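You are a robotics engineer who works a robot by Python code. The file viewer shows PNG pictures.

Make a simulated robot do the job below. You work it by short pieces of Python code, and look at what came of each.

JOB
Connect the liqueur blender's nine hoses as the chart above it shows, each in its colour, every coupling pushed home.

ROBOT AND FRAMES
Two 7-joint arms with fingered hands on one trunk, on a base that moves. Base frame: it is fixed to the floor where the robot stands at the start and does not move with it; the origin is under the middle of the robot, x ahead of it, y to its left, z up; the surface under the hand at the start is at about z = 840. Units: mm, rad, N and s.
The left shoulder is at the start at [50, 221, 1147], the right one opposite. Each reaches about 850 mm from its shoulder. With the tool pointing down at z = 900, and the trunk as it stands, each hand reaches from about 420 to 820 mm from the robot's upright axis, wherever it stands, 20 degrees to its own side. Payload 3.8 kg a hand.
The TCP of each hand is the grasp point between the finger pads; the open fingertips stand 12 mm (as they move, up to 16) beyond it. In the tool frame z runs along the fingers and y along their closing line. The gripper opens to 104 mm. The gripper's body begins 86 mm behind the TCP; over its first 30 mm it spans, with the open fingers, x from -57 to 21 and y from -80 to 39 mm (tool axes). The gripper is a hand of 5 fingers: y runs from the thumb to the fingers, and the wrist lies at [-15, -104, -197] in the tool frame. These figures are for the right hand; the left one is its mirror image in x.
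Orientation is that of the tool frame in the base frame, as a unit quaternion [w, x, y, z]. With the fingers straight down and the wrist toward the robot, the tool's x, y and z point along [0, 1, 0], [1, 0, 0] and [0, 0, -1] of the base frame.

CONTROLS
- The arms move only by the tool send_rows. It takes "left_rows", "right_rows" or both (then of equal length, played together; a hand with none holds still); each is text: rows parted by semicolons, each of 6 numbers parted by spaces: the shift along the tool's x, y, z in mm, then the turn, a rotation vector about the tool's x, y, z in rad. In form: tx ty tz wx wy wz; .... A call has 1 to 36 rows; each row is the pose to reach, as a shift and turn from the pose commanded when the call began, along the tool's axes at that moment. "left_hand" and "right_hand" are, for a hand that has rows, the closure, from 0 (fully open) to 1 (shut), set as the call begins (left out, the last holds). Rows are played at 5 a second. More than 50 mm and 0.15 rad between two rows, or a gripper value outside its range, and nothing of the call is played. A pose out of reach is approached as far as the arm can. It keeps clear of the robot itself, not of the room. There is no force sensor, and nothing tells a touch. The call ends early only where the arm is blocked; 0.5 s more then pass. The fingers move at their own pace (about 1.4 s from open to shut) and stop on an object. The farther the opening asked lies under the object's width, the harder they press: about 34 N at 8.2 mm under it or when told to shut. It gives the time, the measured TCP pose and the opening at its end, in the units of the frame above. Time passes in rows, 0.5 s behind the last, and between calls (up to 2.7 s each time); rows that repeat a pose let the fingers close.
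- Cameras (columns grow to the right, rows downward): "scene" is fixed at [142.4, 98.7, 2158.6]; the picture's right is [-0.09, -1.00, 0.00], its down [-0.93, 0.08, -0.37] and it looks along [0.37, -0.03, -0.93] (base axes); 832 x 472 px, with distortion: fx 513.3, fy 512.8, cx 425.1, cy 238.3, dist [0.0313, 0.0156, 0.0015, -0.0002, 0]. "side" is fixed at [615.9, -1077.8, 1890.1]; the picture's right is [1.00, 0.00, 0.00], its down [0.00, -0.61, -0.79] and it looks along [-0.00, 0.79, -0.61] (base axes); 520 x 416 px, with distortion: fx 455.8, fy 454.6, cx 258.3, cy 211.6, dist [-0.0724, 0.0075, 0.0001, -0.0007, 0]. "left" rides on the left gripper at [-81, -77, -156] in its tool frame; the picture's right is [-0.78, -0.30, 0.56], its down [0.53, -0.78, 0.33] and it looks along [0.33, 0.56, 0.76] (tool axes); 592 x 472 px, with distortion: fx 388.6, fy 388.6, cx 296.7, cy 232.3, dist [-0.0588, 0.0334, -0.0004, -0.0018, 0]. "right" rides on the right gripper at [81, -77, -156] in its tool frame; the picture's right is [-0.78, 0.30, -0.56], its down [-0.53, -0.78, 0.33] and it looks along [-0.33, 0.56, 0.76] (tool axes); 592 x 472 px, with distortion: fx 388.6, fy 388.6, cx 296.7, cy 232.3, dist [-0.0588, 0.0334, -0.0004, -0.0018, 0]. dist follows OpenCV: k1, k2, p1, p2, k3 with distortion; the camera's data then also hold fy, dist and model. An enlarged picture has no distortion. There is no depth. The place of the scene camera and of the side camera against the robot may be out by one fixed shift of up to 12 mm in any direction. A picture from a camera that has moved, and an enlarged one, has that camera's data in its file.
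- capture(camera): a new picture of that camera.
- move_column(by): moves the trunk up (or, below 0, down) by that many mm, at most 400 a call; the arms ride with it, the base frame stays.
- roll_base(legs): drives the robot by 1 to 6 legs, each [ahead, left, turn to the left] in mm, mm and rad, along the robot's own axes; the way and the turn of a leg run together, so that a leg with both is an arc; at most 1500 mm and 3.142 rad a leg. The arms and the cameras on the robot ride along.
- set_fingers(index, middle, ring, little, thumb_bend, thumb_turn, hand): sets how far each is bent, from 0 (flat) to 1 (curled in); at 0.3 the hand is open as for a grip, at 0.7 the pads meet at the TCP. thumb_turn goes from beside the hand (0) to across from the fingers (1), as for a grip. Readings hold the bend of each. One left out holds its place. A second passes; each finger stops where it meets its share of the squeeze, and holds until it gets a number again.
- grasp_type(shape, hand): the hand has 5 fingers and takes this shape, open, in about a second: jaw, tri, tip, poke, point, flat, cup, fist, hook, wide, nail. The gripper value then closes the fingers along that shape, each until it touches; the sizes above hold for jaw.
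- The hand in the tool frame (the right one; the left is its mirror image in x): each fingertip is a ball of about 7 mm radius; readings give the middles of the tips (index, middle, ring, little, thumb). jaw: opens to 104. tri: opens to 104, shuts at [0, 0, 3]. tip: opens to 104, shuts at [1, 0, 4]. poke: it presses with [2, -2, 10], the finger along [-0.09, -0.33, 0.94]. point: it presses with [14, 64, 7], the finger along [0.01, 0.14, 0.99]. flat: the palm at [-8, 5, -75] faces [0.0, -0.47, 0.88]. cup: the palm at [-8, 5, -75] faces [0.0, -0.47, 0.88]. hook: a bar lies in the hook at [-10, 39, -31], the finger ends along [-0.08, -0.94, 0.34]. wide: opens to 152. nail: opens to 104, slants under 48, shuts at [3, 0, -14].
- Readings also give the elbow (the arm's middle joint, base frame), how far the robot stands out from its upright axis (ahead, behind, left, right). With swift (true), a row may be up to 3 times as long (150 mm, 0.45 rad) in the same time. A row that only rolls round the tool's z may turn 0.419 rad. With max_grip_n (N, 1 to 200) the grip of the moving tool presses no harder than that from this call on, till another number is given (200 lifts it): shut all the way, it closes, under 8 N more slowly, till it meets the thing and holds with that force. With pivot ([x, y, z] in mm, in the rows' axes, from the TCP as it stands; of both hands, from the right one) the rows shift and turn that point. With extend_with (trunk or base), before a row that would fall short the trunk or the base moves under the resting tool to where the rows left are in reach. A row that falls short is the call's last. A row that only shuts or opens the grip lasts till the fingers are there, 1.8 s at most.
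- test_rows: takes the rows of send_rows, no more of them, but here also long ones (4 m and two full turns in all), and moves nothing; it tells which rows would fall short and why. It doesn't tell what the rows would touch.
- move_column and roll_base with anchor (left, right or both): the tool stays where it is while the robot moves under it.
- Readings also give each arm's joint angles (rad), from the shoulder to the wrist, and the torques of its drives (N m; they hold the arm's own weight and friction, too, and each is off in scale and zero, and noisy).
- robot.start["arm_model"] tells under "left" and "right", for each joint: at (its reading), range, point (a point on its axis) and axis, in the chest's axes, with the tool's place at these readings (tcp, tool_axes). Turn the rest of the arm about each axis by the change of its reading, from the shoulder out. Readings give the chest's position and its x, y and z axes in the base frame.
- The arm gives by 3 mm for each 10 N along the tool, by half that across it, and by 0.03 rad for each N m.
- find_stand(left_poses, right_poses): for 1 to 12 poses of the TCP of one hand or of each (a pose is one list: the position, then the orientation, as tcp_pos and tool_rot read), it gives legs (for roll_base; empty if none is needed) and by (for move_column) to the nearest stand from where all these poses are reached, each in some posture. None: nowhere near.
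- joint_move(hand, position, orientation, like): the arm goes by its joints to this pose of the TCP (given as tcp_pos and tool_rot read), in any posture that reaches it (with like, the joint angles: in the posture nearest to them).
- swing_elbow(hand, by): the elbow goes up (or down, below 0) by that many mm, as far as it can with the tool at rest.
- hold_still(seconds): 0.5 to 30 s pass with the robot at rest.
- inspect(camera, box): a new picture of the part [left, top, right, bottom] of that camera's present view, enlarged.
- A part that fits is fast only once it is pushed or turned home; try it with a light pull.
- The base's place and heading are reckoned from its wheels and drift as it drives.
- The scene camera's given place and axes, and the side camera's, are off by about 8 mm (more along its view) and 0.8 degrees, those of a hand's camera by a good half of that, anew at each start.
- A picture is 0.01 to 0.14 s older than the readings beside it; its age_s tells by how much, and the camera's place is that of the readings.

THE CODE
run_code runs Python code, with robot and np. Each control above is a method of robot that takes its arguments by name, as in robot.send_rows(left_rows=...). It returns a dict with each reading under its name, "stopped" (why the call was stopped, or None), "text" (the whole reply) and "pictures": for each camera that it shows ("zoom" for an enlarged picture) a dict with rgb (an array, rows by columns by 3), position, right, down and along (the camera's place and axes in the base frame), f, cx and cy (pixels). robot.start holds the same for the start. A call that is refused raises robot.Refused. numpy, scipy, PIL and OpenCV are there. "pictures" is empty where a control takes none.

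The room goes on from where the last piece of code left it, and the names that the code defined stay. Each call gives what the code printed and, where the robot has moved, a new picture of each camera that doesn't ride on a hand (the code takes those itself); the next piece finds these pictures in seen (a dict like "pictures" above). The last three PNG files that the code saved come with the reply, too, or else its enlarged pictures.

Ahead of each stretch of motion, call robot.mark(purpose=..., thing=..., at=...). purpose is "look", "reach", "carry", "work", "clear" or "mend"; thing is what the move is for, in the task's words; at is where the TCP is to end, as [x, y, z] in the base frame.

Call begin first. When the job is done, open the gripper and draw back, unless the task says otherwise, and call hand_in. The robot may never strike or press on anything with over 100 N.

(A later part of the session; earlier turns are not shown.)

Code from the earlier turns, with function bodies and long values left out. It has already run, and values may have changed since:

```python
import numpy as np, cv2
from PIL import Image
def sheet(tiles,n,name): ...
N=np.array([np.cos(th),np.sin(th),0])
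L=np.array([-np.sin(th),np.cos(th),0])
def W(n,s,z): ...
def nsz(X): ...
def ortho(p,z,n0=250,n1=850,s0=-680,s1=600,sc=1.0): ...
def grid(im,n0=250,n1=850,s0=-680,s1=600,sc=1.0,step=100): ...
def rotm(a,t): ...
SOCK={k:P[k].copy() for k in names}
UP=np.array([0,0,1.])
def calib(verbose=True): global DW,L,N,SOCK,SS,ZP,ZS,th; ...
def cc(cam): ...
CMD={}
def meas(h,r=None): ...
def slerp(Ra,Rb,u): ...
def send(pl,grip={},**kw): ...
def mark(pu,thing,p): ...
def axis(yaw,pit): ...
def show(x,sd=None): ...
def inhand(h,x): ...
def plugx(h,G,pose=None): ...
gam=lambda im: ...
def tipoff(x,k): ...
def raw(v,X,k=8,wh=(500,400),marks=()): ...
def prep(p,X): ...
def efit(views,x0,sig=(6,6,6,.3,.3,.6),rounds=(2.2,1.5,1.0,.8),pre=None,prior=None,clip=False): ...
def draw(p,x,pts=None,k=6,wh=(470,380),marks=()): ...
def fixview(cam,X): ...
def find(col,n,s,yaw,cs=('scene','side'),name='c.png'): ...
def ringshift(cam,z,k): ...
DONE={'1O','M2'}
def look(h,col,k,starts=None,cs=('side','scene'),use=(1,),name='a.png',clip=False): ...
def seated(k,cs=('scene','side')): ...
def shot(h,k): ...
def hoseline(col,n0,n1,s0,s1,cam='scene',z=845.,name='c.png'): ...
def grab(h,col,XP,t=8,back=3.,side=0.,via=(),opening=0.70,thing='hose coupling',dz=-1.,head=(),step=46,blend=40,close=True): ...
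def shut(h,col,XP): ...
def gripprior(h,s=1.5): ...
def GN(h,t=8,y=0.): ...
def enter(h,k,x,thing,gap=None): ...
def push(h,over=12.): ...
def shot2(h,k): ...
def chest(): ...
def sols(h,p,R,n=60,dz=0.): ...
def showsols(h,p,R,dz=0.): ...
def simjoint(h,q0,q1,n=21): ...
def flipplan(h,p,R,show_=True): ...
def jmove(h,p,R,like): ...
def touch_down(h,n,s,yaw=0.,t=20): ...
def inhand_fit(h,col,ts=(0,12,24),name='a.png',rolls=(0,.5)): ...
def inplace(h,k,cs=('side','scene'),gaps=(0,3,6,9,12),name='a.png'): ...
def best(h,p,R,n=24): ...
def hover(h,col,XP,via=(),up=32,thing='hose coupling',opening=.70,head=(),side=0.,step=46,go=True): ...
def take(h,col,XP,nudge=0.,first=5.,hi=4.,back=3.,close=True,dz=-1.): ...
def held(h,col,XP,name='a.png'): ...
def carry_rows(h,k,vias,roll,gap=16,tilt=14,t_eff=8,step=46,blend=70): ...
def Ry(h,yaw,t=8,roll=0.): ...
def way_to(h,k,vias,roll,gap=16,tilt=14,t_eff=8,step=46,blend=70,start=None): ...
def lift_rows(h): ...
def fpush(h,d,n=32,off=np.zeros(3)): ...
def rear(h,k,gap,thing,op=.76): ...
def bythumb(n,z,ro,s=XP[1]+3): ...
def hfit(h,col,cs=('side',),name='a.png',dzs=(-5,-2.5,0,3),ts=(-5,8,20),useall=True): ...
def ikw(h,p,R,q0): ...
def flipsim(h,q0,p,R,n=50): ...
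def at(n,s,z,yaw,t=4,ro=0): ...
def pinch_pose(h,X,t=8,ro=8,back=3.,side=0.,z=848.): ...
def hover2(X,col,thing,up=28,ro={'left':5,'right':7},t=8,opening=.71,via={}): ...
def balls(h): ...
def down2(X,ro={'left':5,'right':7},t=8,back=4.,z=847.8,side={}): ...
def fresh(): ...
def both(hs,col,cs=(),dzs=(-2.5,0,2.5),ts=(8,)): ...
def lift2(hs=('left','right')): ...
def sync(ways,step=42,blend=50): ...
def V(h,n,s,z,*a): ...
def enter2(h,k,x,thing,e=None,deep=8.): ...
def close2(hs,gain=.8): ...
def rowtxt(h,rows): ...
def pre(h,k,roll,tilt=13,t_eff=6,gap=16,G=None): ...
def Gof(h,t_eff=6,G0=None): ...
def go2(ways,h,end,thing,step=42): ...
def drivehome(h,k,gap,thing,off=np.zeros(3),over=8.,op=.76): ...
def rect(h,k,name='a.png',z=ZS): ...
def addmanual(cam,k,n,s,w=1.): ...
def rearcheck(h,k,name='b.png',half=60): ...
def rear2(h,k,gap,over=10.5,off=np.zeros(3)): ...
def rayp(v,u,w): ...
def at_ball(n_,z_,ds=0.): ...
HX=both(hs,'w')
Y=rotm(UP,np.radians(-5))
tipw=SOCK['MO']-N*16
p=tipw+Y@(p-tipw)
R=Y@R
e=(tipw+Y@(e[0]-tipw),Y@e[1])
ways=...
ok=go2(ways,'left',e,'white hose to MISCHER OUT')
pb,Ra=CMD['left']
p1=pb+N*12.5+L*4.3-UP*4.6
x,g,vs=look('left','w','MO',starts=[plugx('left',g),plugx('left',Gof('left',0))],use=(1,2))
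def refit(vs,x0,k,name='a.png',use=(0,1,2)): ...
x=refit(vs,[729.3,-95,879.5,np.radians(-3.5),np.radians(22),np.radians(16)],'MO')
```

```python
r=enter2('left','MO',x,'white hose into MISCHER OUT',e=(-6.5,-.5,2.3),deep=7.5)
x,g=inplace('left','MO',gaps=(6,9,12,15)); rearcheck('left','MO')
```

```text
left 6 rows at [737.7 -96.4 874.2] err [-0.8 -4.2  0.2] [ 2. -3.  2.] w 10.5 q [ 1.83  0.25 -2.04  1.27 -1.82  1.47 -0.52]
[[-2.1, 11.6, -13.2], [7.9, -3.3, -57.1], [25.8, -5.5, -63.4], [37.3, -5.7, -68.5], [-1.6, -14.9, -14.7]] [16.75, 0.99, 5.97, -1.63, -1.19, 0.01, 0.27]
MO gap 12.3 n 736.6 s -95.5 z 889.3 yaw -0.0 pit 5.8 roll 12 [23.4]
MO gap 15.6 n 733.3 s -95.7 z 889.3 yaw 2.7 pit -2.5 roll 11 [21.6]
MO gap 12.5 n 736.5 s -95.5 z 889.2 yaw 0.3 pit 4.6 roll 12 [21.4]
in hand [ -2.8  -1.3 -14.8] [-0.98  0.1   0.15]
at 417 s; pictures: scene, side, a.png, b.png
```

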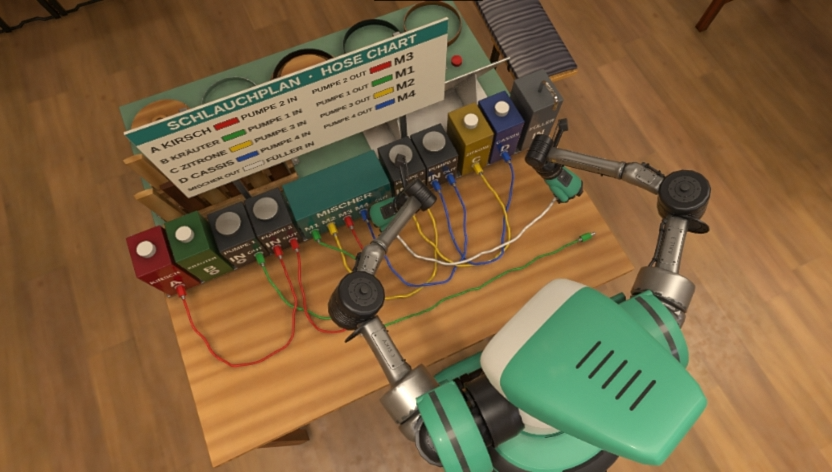

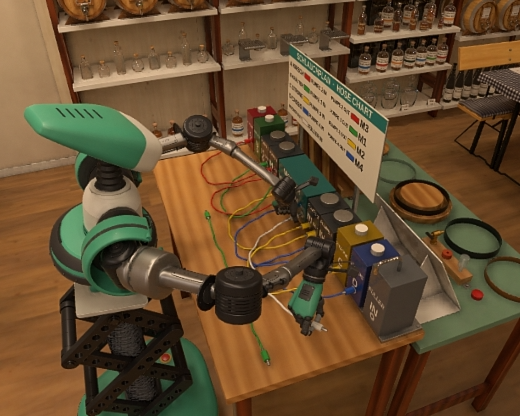

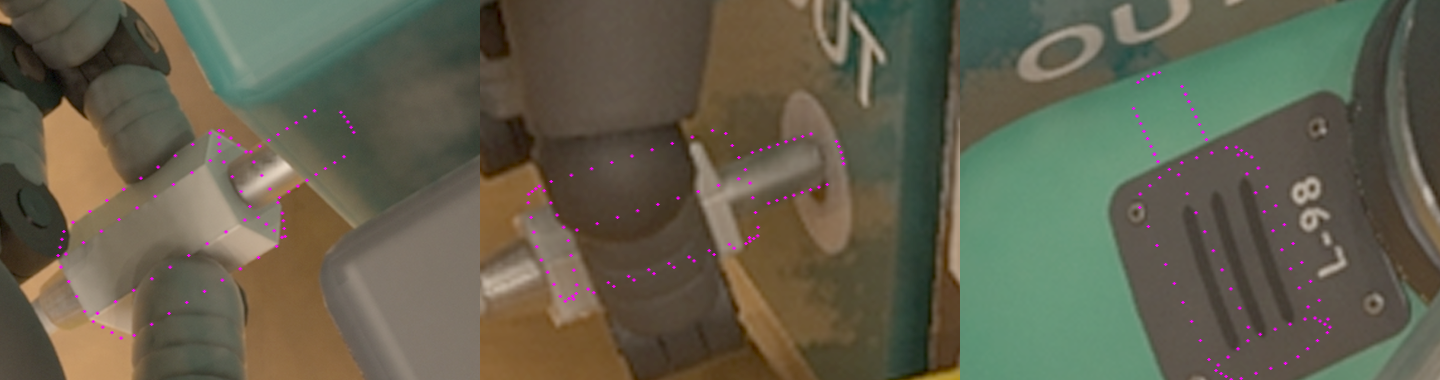

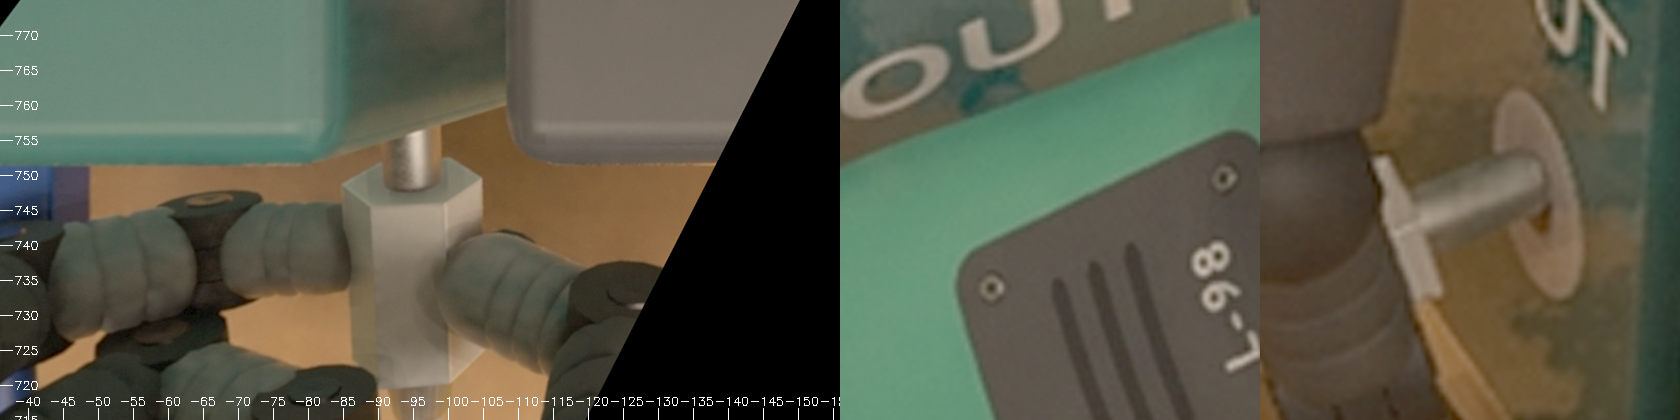

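```python
def views3(h,k,X=None):
    z=cc(h)(robot.inspect(camera=h,box=[150,180,390,372] if h=='right' else [202,180,442,372])['pictures']['zoom'])
    X=SOCK[k]-N*20 if X is None else X
    vs=[z]+[fixview(c,X) for c in('side','scene')]; print([ringshift(c,v,k) for c,v in zip((h,'side','scene'),vs)]); return vs
vs=views3('left','MO')
x=refit(vs,[733.8,-95.5,887.5,0,np.radians(8),np.radians(12)],'MO',use=(0,1)); g=inhand('left',x); print(g)
```

```text
[None, array([-0. , -0.2]), None]
n 735.4 s -94.0 z 884.8 yaw -2.8 pit 14.5 roll 13 [27.5 31.8] tip [0.8 0.1 2.9]
n 735.3 s -94.0 z 884.7 yaw -2.7 pit 14.6 roll 13 [26.7 31.3] tip [0.8 0.1 2.8]
n 735.4 s -94.1 z 885.1 yaw -3.0 pit 14.3 roll 13 [27.2 29.6] tip [ 0.9 -0.   3. ]
{'c': array([ -0.325,   0.59 , -11.134]), 'a': array([-1.   ,  0.027,  0.007]), 'e': array([ 0.023,  0.933, -0.359])}
at 417 s; pictures: a.png
```

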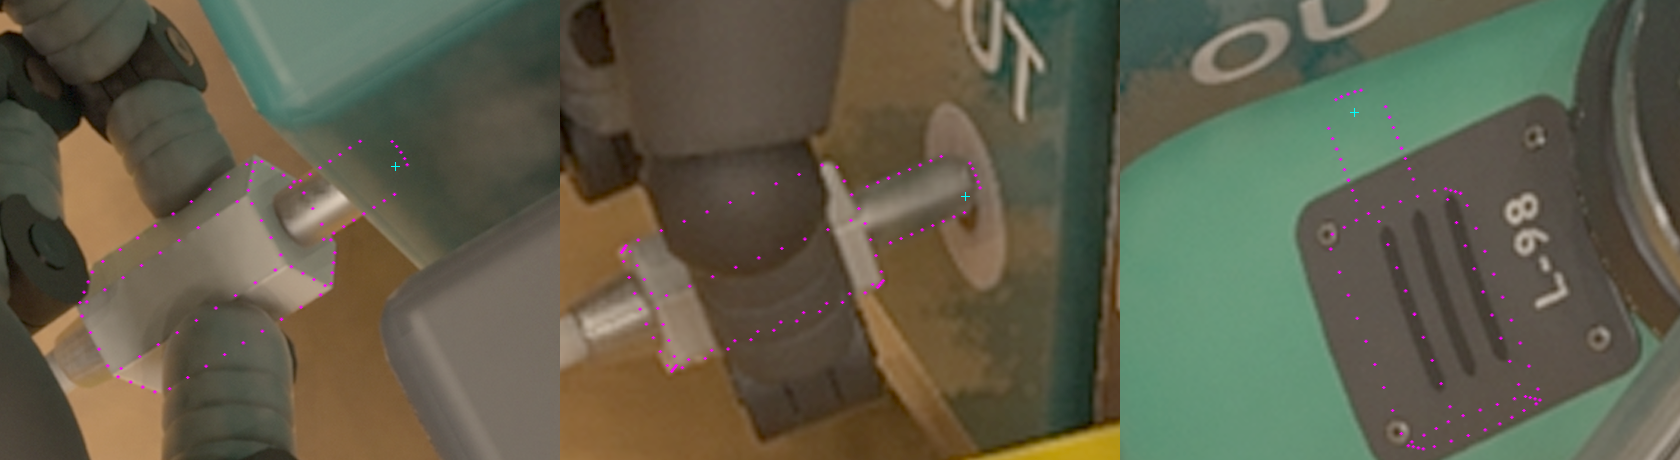

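```python
pb,Ra=CMD['left']; tipw=SOCK['MO']+UP*2.9; Y=rotm(L,np.radians(4.)); print(nsz(Y@N).round(2))
p1=tipw+Y@(pb-tipw)-N*5.0-UP*4.9-L*.8; R1=Y@Ra
mark('mend','white hose into MISCHER OUT',p1)
send({'left':[(pb-N*4-UP*1,slerp(Ra,R1,.4)),(p1,R1)]})
vs=views3('left','MO')
x=refit(vs,plugx('left',dict(g,c=g['c']+[-1.5,0,0])),'MO',use=(0,1)); g=inhand('left',x); print(g['c'],g['a']); rect('left','MO','b.png')
```

```text
[ 1.   -0.   -0.07]
left 2 rows at [731.4 -97.3 871. ] err [-0.9 -4.3  0.1] [ 4. -3. -1.] w 10.5 q [ 1.82  0.24 -2.02  1.22 -1.77  1.5  -0.59]
[None, array([-0. , -0.2]), None]
n 731.2 s -96.8 z 884.3 yaw -3.0 pit 11.5 roll 15 [33.  27.9] tip [-2.9 -2.8  0.8]
n 731.2 s -96.8 z 884.3 yaw -3.1 pit 11.9 roll 14 [33.3 25. ] tip [-3.  -2.8  1. ]
n 731.3 s -96.8 z 884.3 yaw -3.0 pit 11.8 roll 14 [33.3 23. ] tip [-2.9 -2.8  1. ]
[ -2.37   -1.4   -13.022] [-1.     0.022 -0.01 ]
-95.54844480030049 763.5252278619395
at 418 s; pictures: scene, side, a.png, b.png
```

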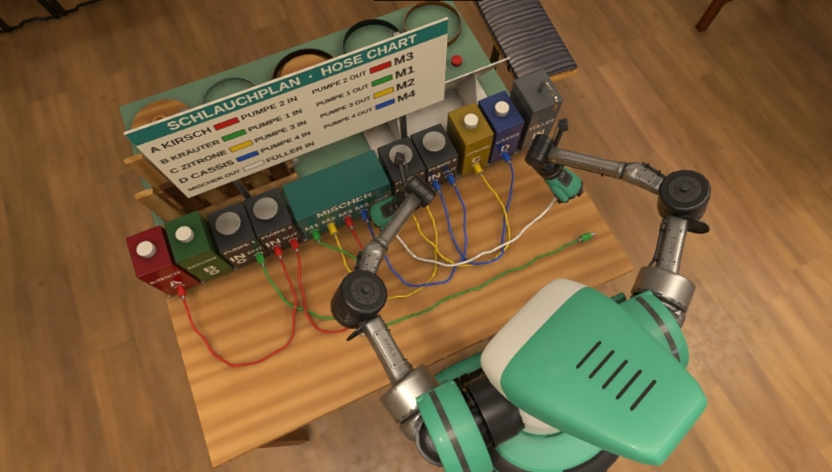

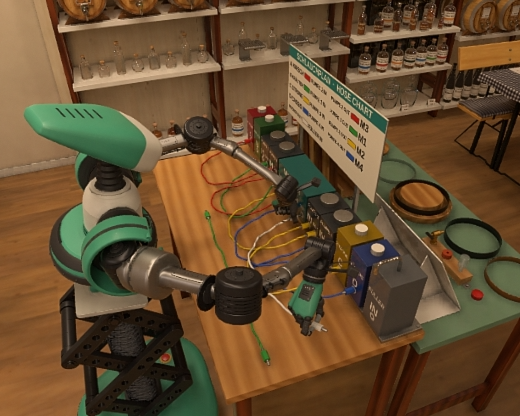

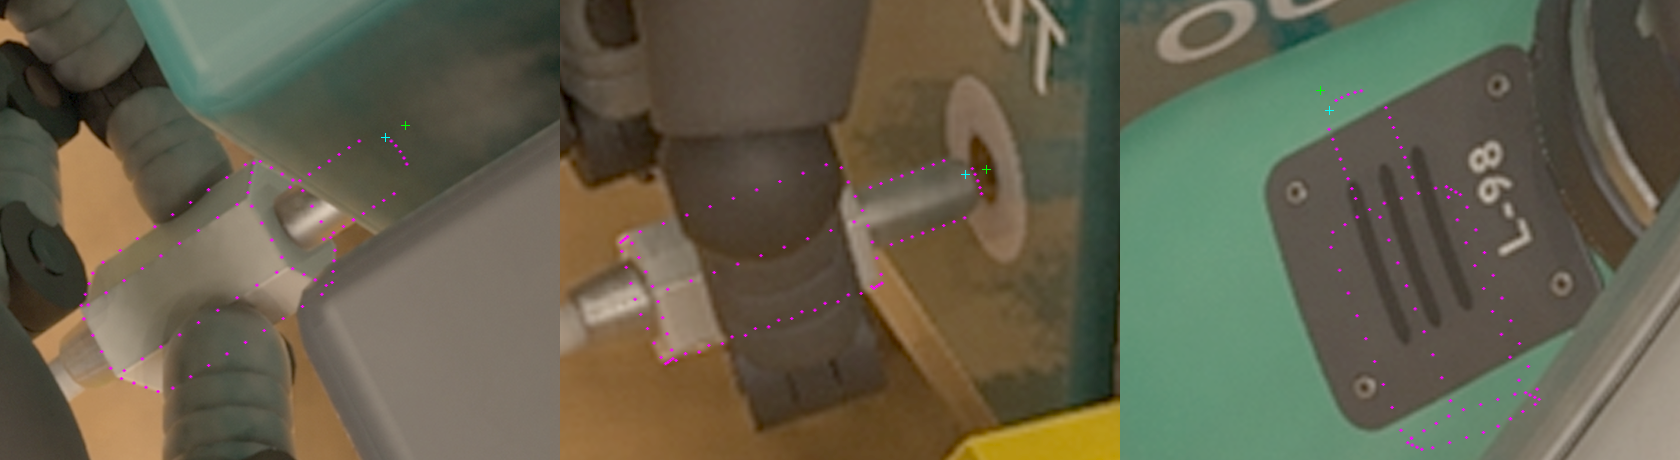

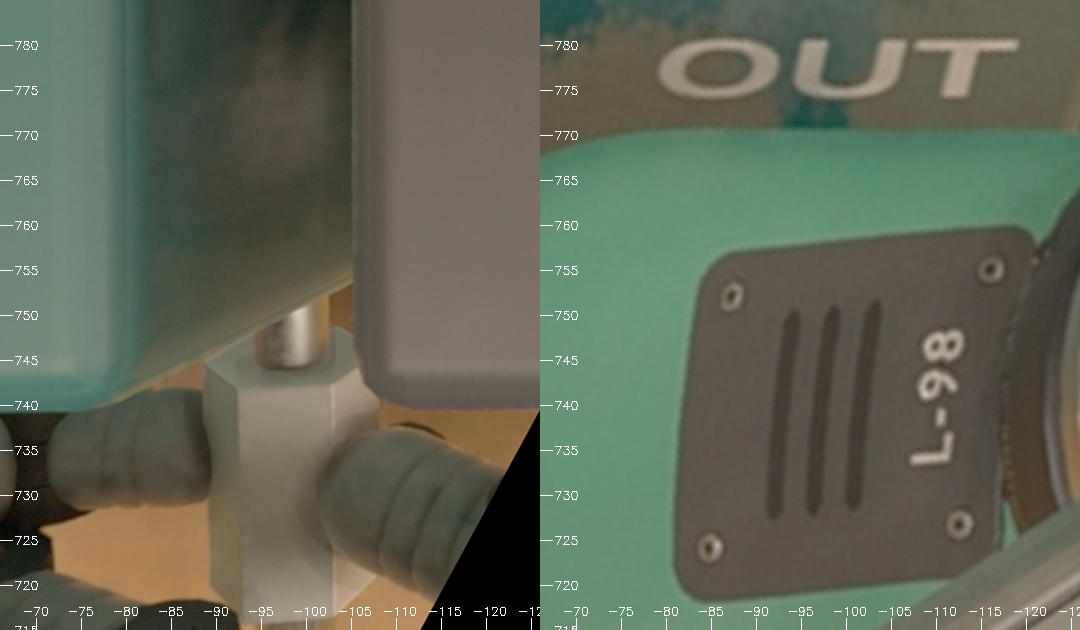

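```python
def enter3(h,k,x,e,thing,deep=8.):
    e=np.array(e,float); pb,Ra=CMD[h]; p1=pb-L*e[1]-UP*e[2]-N*e[0]; a0=axis(x[3],x[4])
    st=[(min(-2.5,max(e[0],-4.)),0),(1.2,0),(4.5,0.05),(6.5,.5),(deep,1.)]
    rows=[(p1+N*d+(a0-axis(x[3]*(1-u),x[4]*(1-u)))*30,Ra) for d,u in st]
    mark('work',thing,rows[-1][0]); r=send({h:rows}); print(r[h+'_fingertips']); return r
r=enter3('left','MO',x,(-3,-2.8,1.1),'white hose into MISCHER OUT')
vs=views3('left','MO'); x=refit(vs,[739.5,-95.5,888.5,0,np.radians(2),np.radians(14)],'MO',use=(0,1)); rearcheck('left','MO')
```

```text
left 5 rows at [741.7 -93.6 874.7] err [-1.  -1.9 -1.1] [ 1. -3.  1.] w 10.4 q [ 1.81  0.22 -2.02  1.17 -1.77  1.5  -0.62]
[[-4.4, 12.2, -13.9], [7.9, -3.3, -57.1], [25.8, -5.5, -63.4], [37.3, -5.7, -68.5], [-1.6, -14.9, -14.7]]
[None, array([-0. , -0.2]), None]
n 739.1 s -95.4 z 888.7 yaw 0.4 pit 1.7 roll 13 [16.8 24.3] tip [5.6 0.4 0.1]
n 739.1 s -96.0 z 889.3 yaw 1.5 pit -0.4 roll -6 [22.  18.7] tip [ 5.6  0.4 -0.4]
n 739.2 s -96.1 z 889.3 yaw 2.1 pit -3.1 roll -7 [21.  15.9] tip [ 5.6  0.6 -1.8]
at 419 s; pictures: scene, side, a.png, b.png
```

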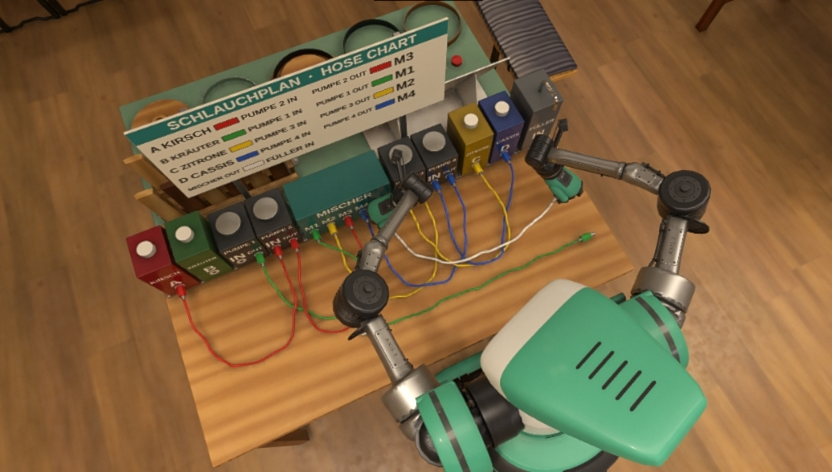

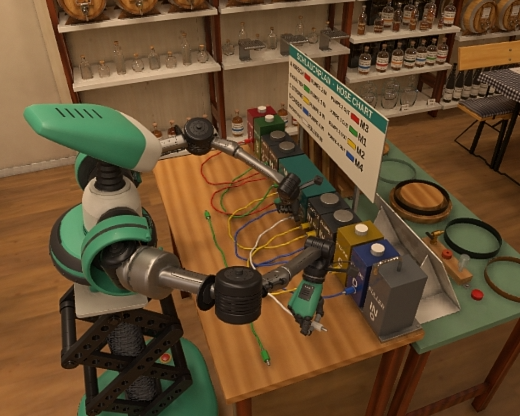

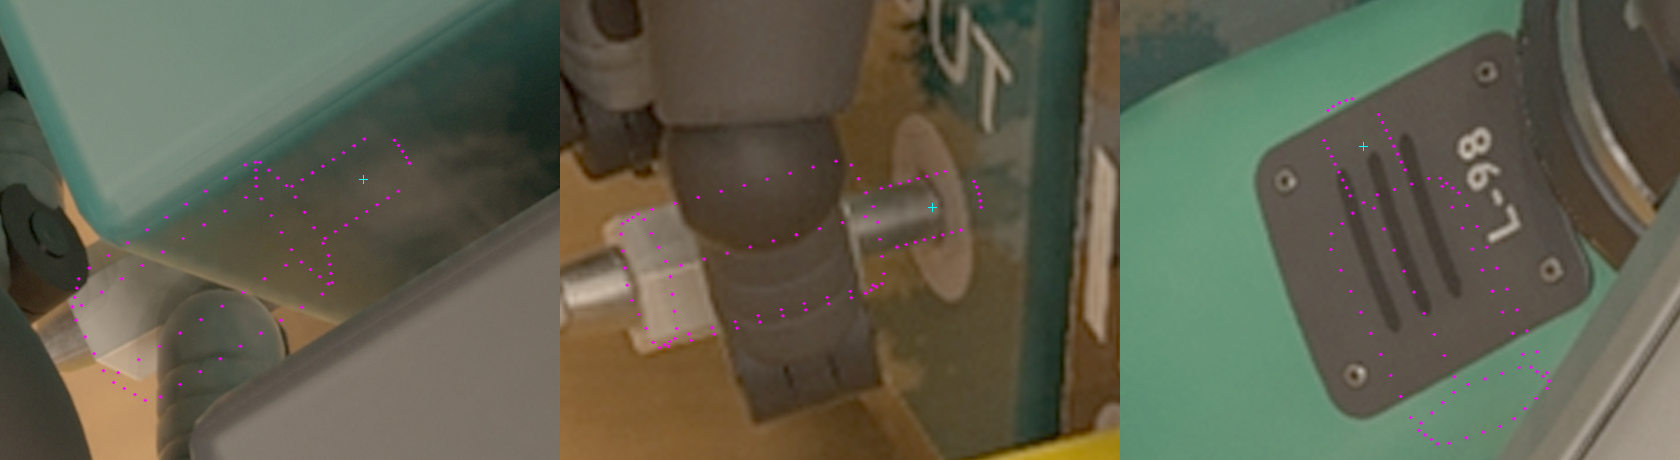

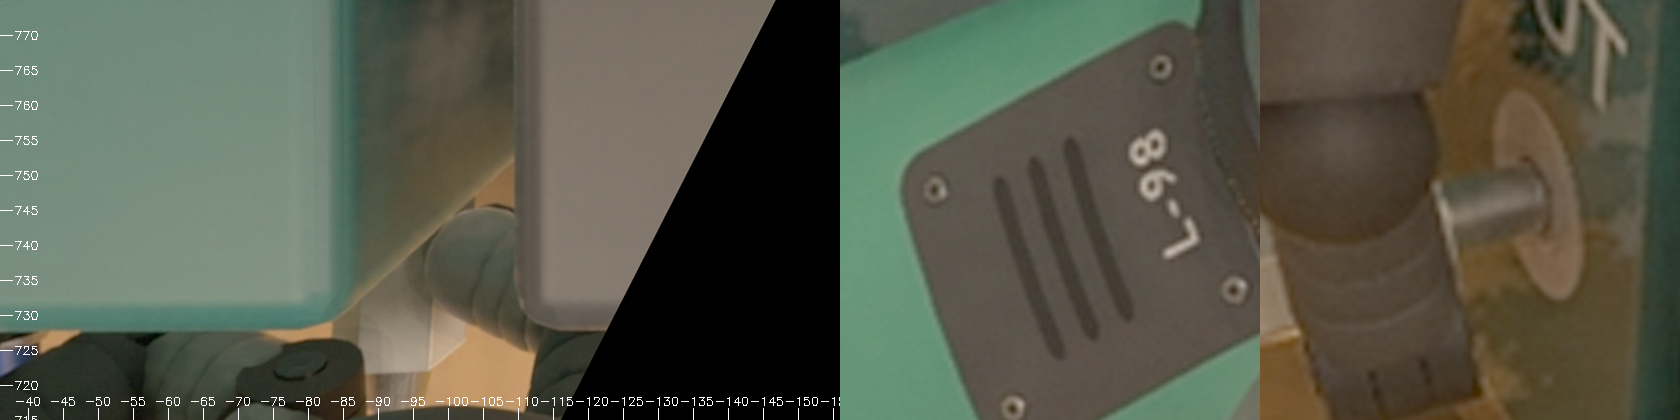

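```python
out=[]
pre_=[prep(v,SOCK['MO']-N*20) for v in vs[:2]]
for d in(2,3.5,5):
  for yw in(-7,-3,0):
    for pt in(-5,0,5):
        a=axis(np.radians(yw),np.radians(pt)); c=nsz(SOCK['MO']+a*(d-30))
        xx,sd,s_,_=efit(vs[:2],[*c,np.radians(yw),np.radians(pt),np.radians(14)],sig=(2,1.5,1.5,.08,.08,.2),clip=True,pre=pre_,rounds=(1.6,1.2,1,.8)); out.append((sum(s_),xx,s_))
out.sort(key=lambda o:-o[0])
for o in out[:5]: print(show(o[1]),np.round(o[2],1),tipoff(o[1],'MO').round(1))
sheet([draw(v,out[0][1],k=9,wh=(640,500)) for v in vs[:2]],2,'a.png'); print(np.round(balls('left'),1))
```

```text
n 737.9 s -92.7 z 886.2 yaw -5.9 pit 7.1 roll 13 [16.5 24.6] [ 4.  -0.2  0.4]
n 738.3 s -93.0 z 887.1 yaw -6.0 pit 5.7 roll 14 [19.  18.7] [ 4.5 -0.6  0.6]
n 735.4 s -95.3 z 888.4 yaw -0.4 pit 3.3 roll 12 [11.6 25.5] [ 1.8 -0.   0.6]
n 735.7 s -93.8 z 888.8 yaw -3.9 pit 1.6 roll 10 [14.2 22.6] [ 2.1 -0.3  0.2]
n 737.8 s -92.6 z 886.1 yaw -5.9 pit 7.5 roll 14 [17.  19.1] [ 3.8 -0.1  0.5]
[[ 745.   -77.3  887. ]
 [ 739.3 -103.6  891.1]]
at 419 s; pictures: a.png
```

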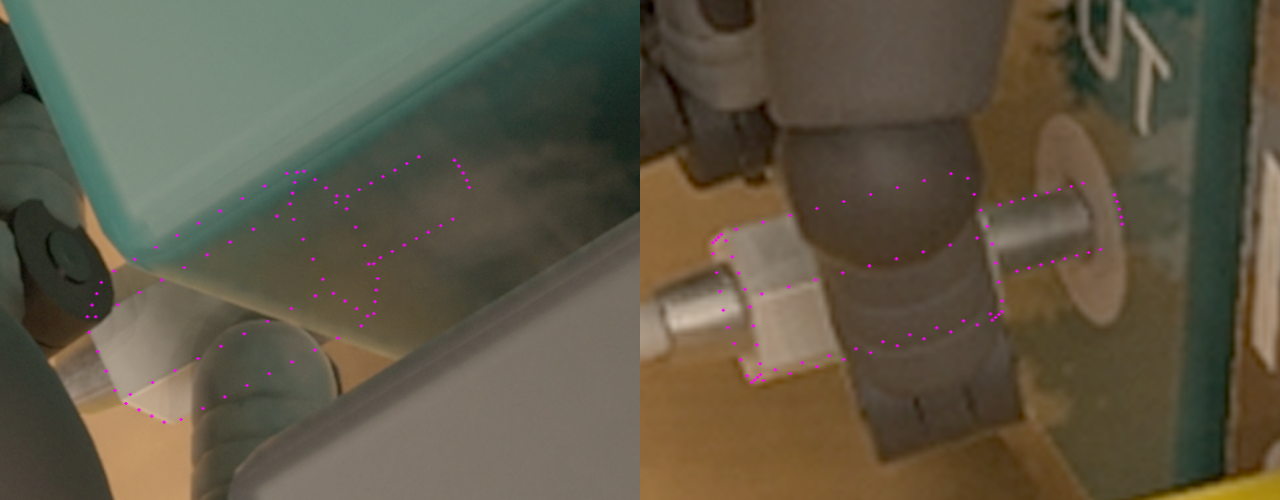

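```python
mark('work','white hose into MISCHER OUT',CMD['left'][0]+N*11)
p_=meas('left')[0]; r=fpush('left',14,off=-L*2.2+UP*2.3); print('advance',(meas('left')[0]-p_)@N)
vs=views3('left','MO'); Image.fromarray(raw(vs[1],SOCK['MO']-N*15,k=10,wh=(700,500))).save('a.png')
```

```text
left 5 rows at [752.8 -98.  876.4] err [-3.8 -4.1 -1.7] [-2.  0.  3.] w 8.8 q [ 1.8   0.18 -2.01  1.08 -1.76  1.49 -0.67]
[[-2.8, 11.8, -12.8], [8.0, -1.3, -58.0], [24.1, -4.4, -64.8], [37.0, -5.1, -70.3], [-3.1, -12.9, -14.3]] [20.52, 1.16, 5.82, -2.98, -2.19, -0.8, 0.56]
advance 11.16037246491927
[None, None, None]
at 421 s; pictures: scene, side, a.png
```

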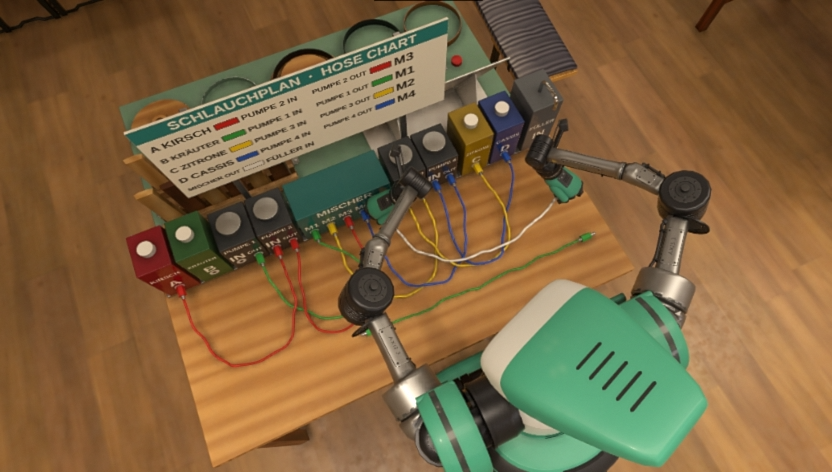

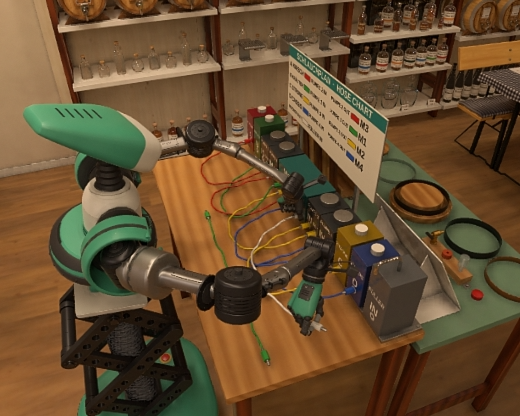

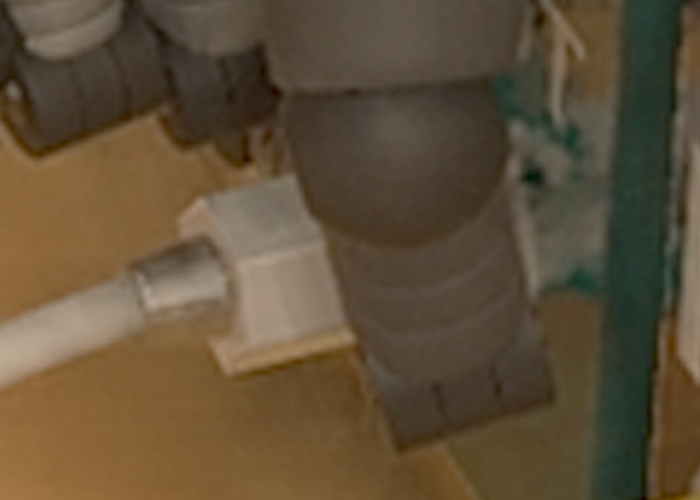

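```python
r=rear('left','MO',1.5,'white hose into MISCHER OUT',op=.77)
rearcheck('left','MO')
```

```text
left 5 rows at [724.6 -97.9 875.6] err [-0.3 -2.5 -0.4] [-2.  0.  1.] w 25.1 q [ 1.83  0.25 -2.01  1.26 -1.77  1.52 -0.57]
at 422 s; pictures: scene, side, b.png
```

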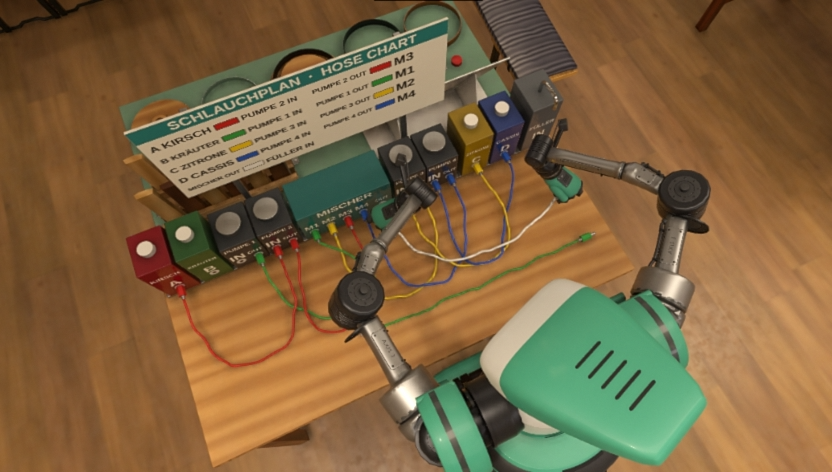

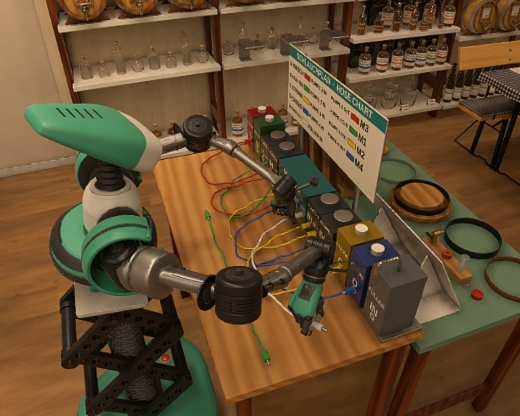

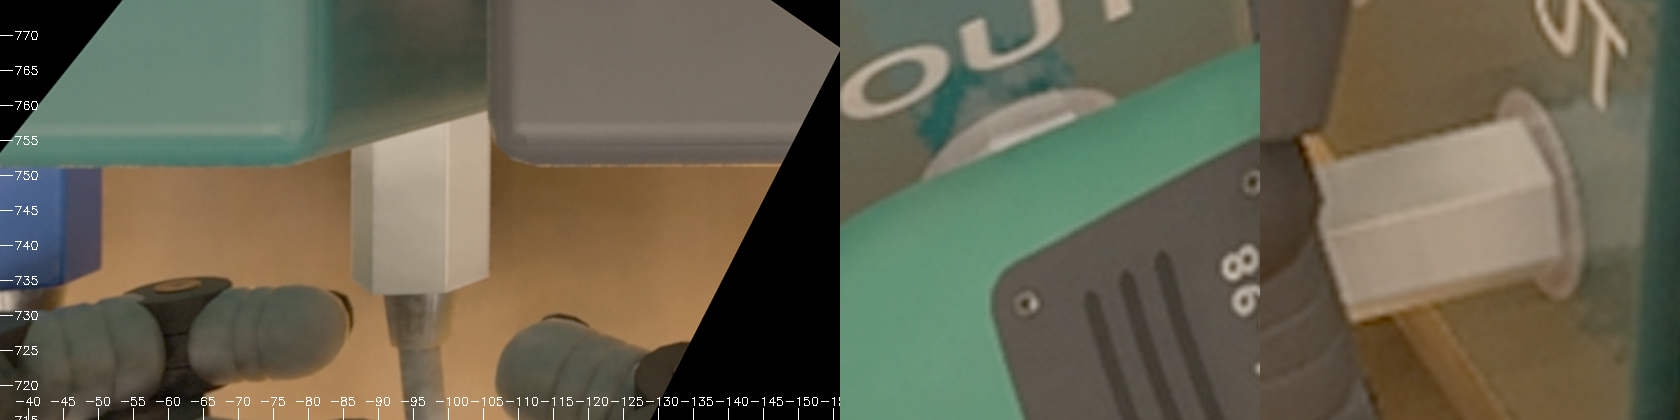

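```python
tl=[]
for k in('MO','3I','3O','2O'):
    v=fixview('side',SOCK[k]-N*8); tl.append(raw(v,SOCK[k]-N*5,k=16,wh=(460,480),marks=[(SOCK[k],(0,255,0))]))
Image.fromarray(np.hstack(tl)).save('a.png')
z=cc('left')(robot.inspect(camera='left',box=[100,100,480,400])['pictures']['zoom'])
Image.fromarray(grid(gam(ortho(z,ZS,715,765,-170,-20,10.)),715,765,-170,-20,10.,5)).save('b.png')
```

```text
at 422 s; pictures: a.png, b.png
```

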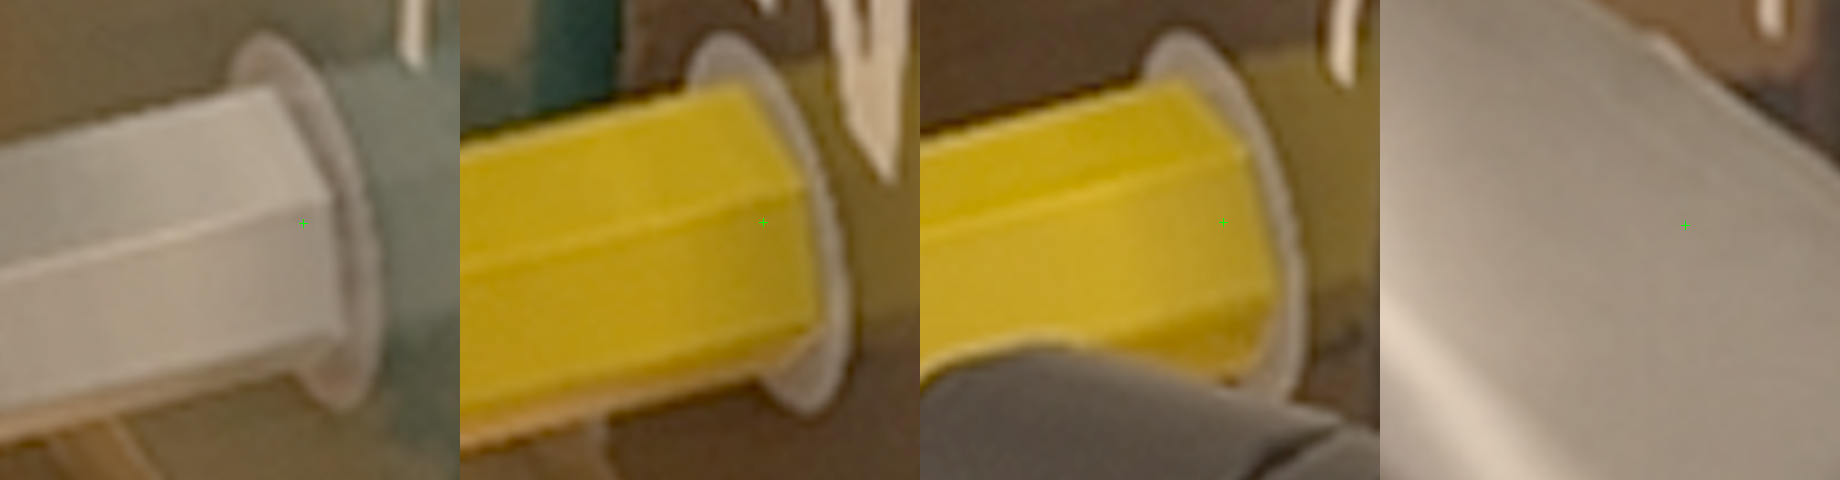

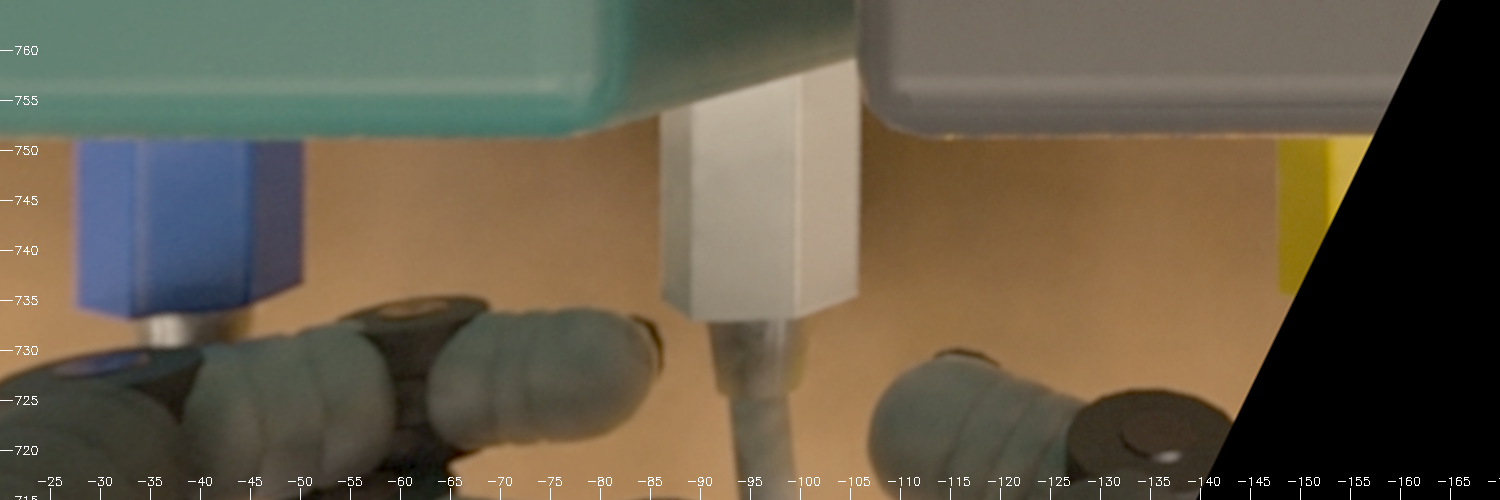

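```python
mark('work','white hose into MISCHER OUT',CMD['left'][0]+N*6)
r=rear2('left','MO',1.5,over=10.)
v=fixview('side',SOCK['MO']-N*8); a=raw(v,SOCK['MO']-N*5,k=16,wh=(460,500),marks=[(SOCK['MO'],(0,255,0))])
z=cc('left')(robot.inspect(camera='left',box=[100,100,480,400])['pictures']['zoom'])
Image.fromarray(np.hstack([a,grid(gam(ortho(z,ZS,715,765,-170,-20,10.)),715,765,-170,-20,10.,5)])).save('a.png')
```

```text
left 5 rows at [733.6 -98.3 874.7] err [-2.8 -2.9 -1.3] [-1.  4. -2.] w 10.8 q [ 1.82  0.22 -2.01  1.2  -1.77  1.51 -0.61]
[[-3.0, 11.4, -13.7], [9.1, -4.7, -49.1], [25.6, -7.1, -56.9], [35.5, -8.5, -62.9], [-1.1, -12.3, -14.6]] [18.14, 1.2, 6.04, -1.43, -1.59, -0.36, 0.48]
at 425 s; pictures: scene, side, a.png
```

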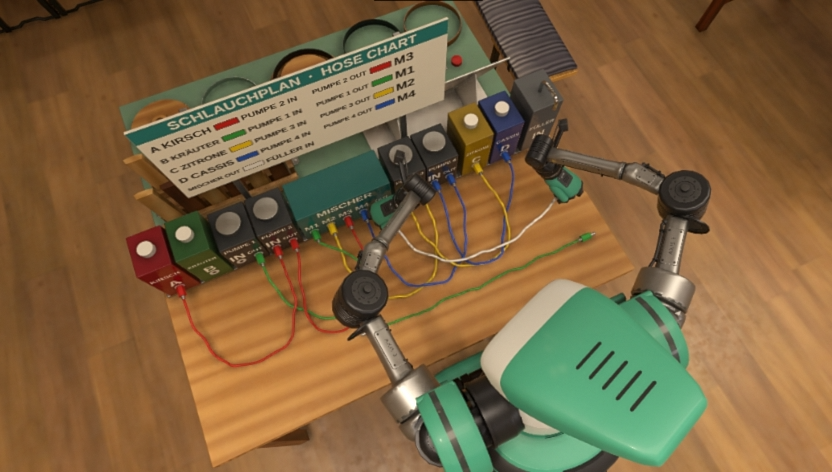

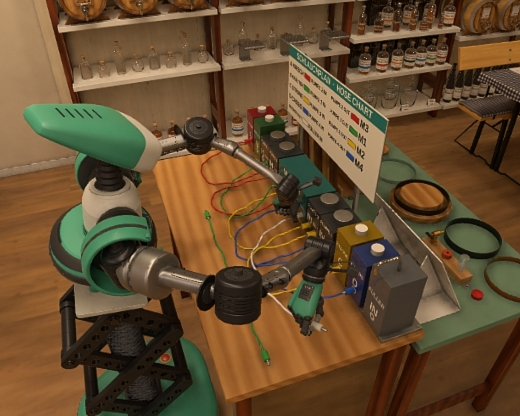

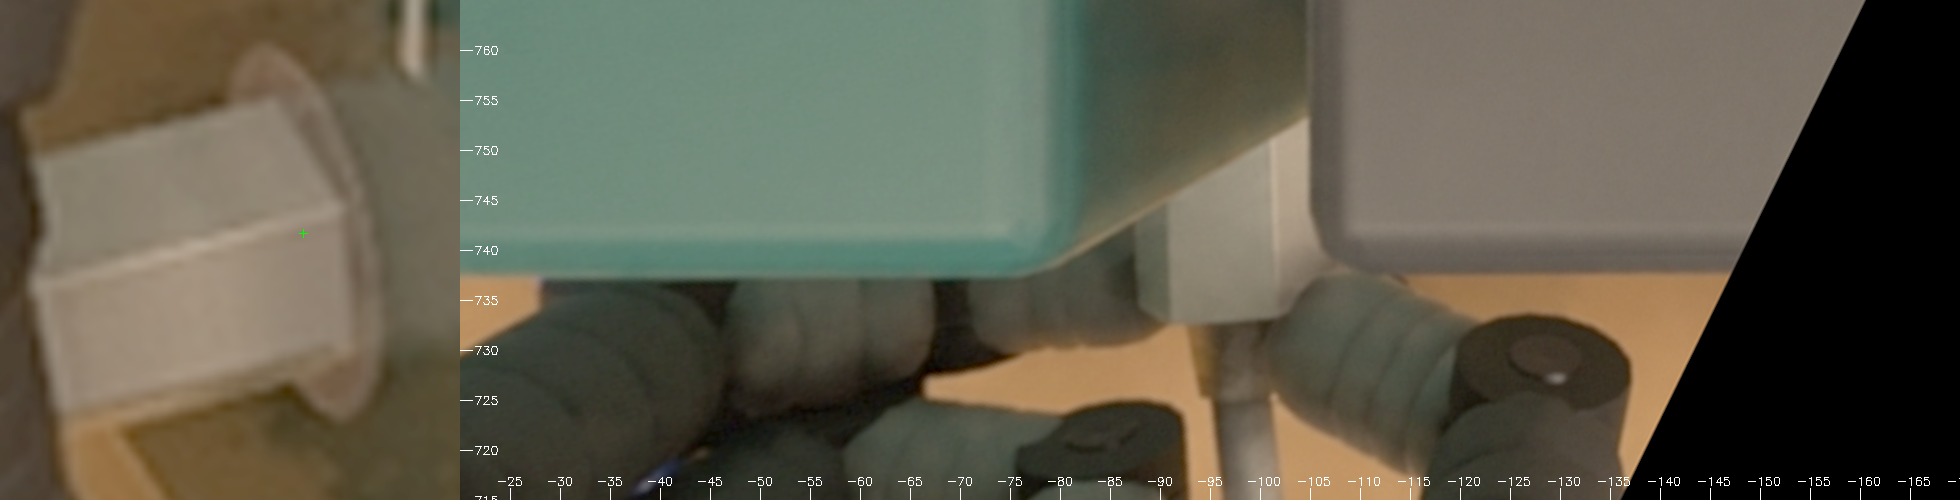

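```python
DONE.add('MO')
XGL=find('g',453,66,90,cs=('side',),name='c.png')
XGR=find('g',458,-570,-90,name='c.png')
HX['right']=hfit('right','w',cs=('side',),name='b.png',dzs=(-2.5,0,2.5),ts=(-8,0,8))
X=W(770,-540,1020)
mk=[(W(763.5,-526,1055),(255,0,0)),(W(763.5,-516,1025),(0,255,0)),(W(749,-567,1070),(0,255,255)),(W(763.5,-626,1055),(255,0,0))]
Image.fromarray(np.hstack([raw(fixview(c,X),X,k=3.5,wh=(700,700),marks=mk) for c in('scene','side')])).save('a.png')
```

```text
g n 460.9 s 63.4 z 849.3 yaw 87.2 pit -0.9 roll 3 sd [0.52 2.65 2.11] [0.3 0.5 1.4] [45.6]
g n 454.7 s -565.3 z 849.2 yaw -91.1 pit -1.0 roll -3 sd [0.1  0.16 0.36] [0.3 0.6 0.7] [38.1 25.7]
[45.2 18.2] n 601.1 s -564.9 z 906.8 yaw -54.2 pit 3.4 roll 47 [ 10.5  -0.6 -13.2] [ 0.99 -0.02  0.11]
[41.3 21.6] n 601.1 s -564.9 z 906.8 yaw -54.4 pit 2.9 roll 47 [ 10.5  -0.6 -13.3] [ 0.99 -0.01  0.12]
[36.2 20.1] n 601.2 s -564.8 z 906.9 yaw -54.6 pit 3.2 roll 43 [ 10.5  -0.7 -13.3] [ 0.99 -0.01  0.12]
at 425 s; pictures: c.png, b.png, a.png
```

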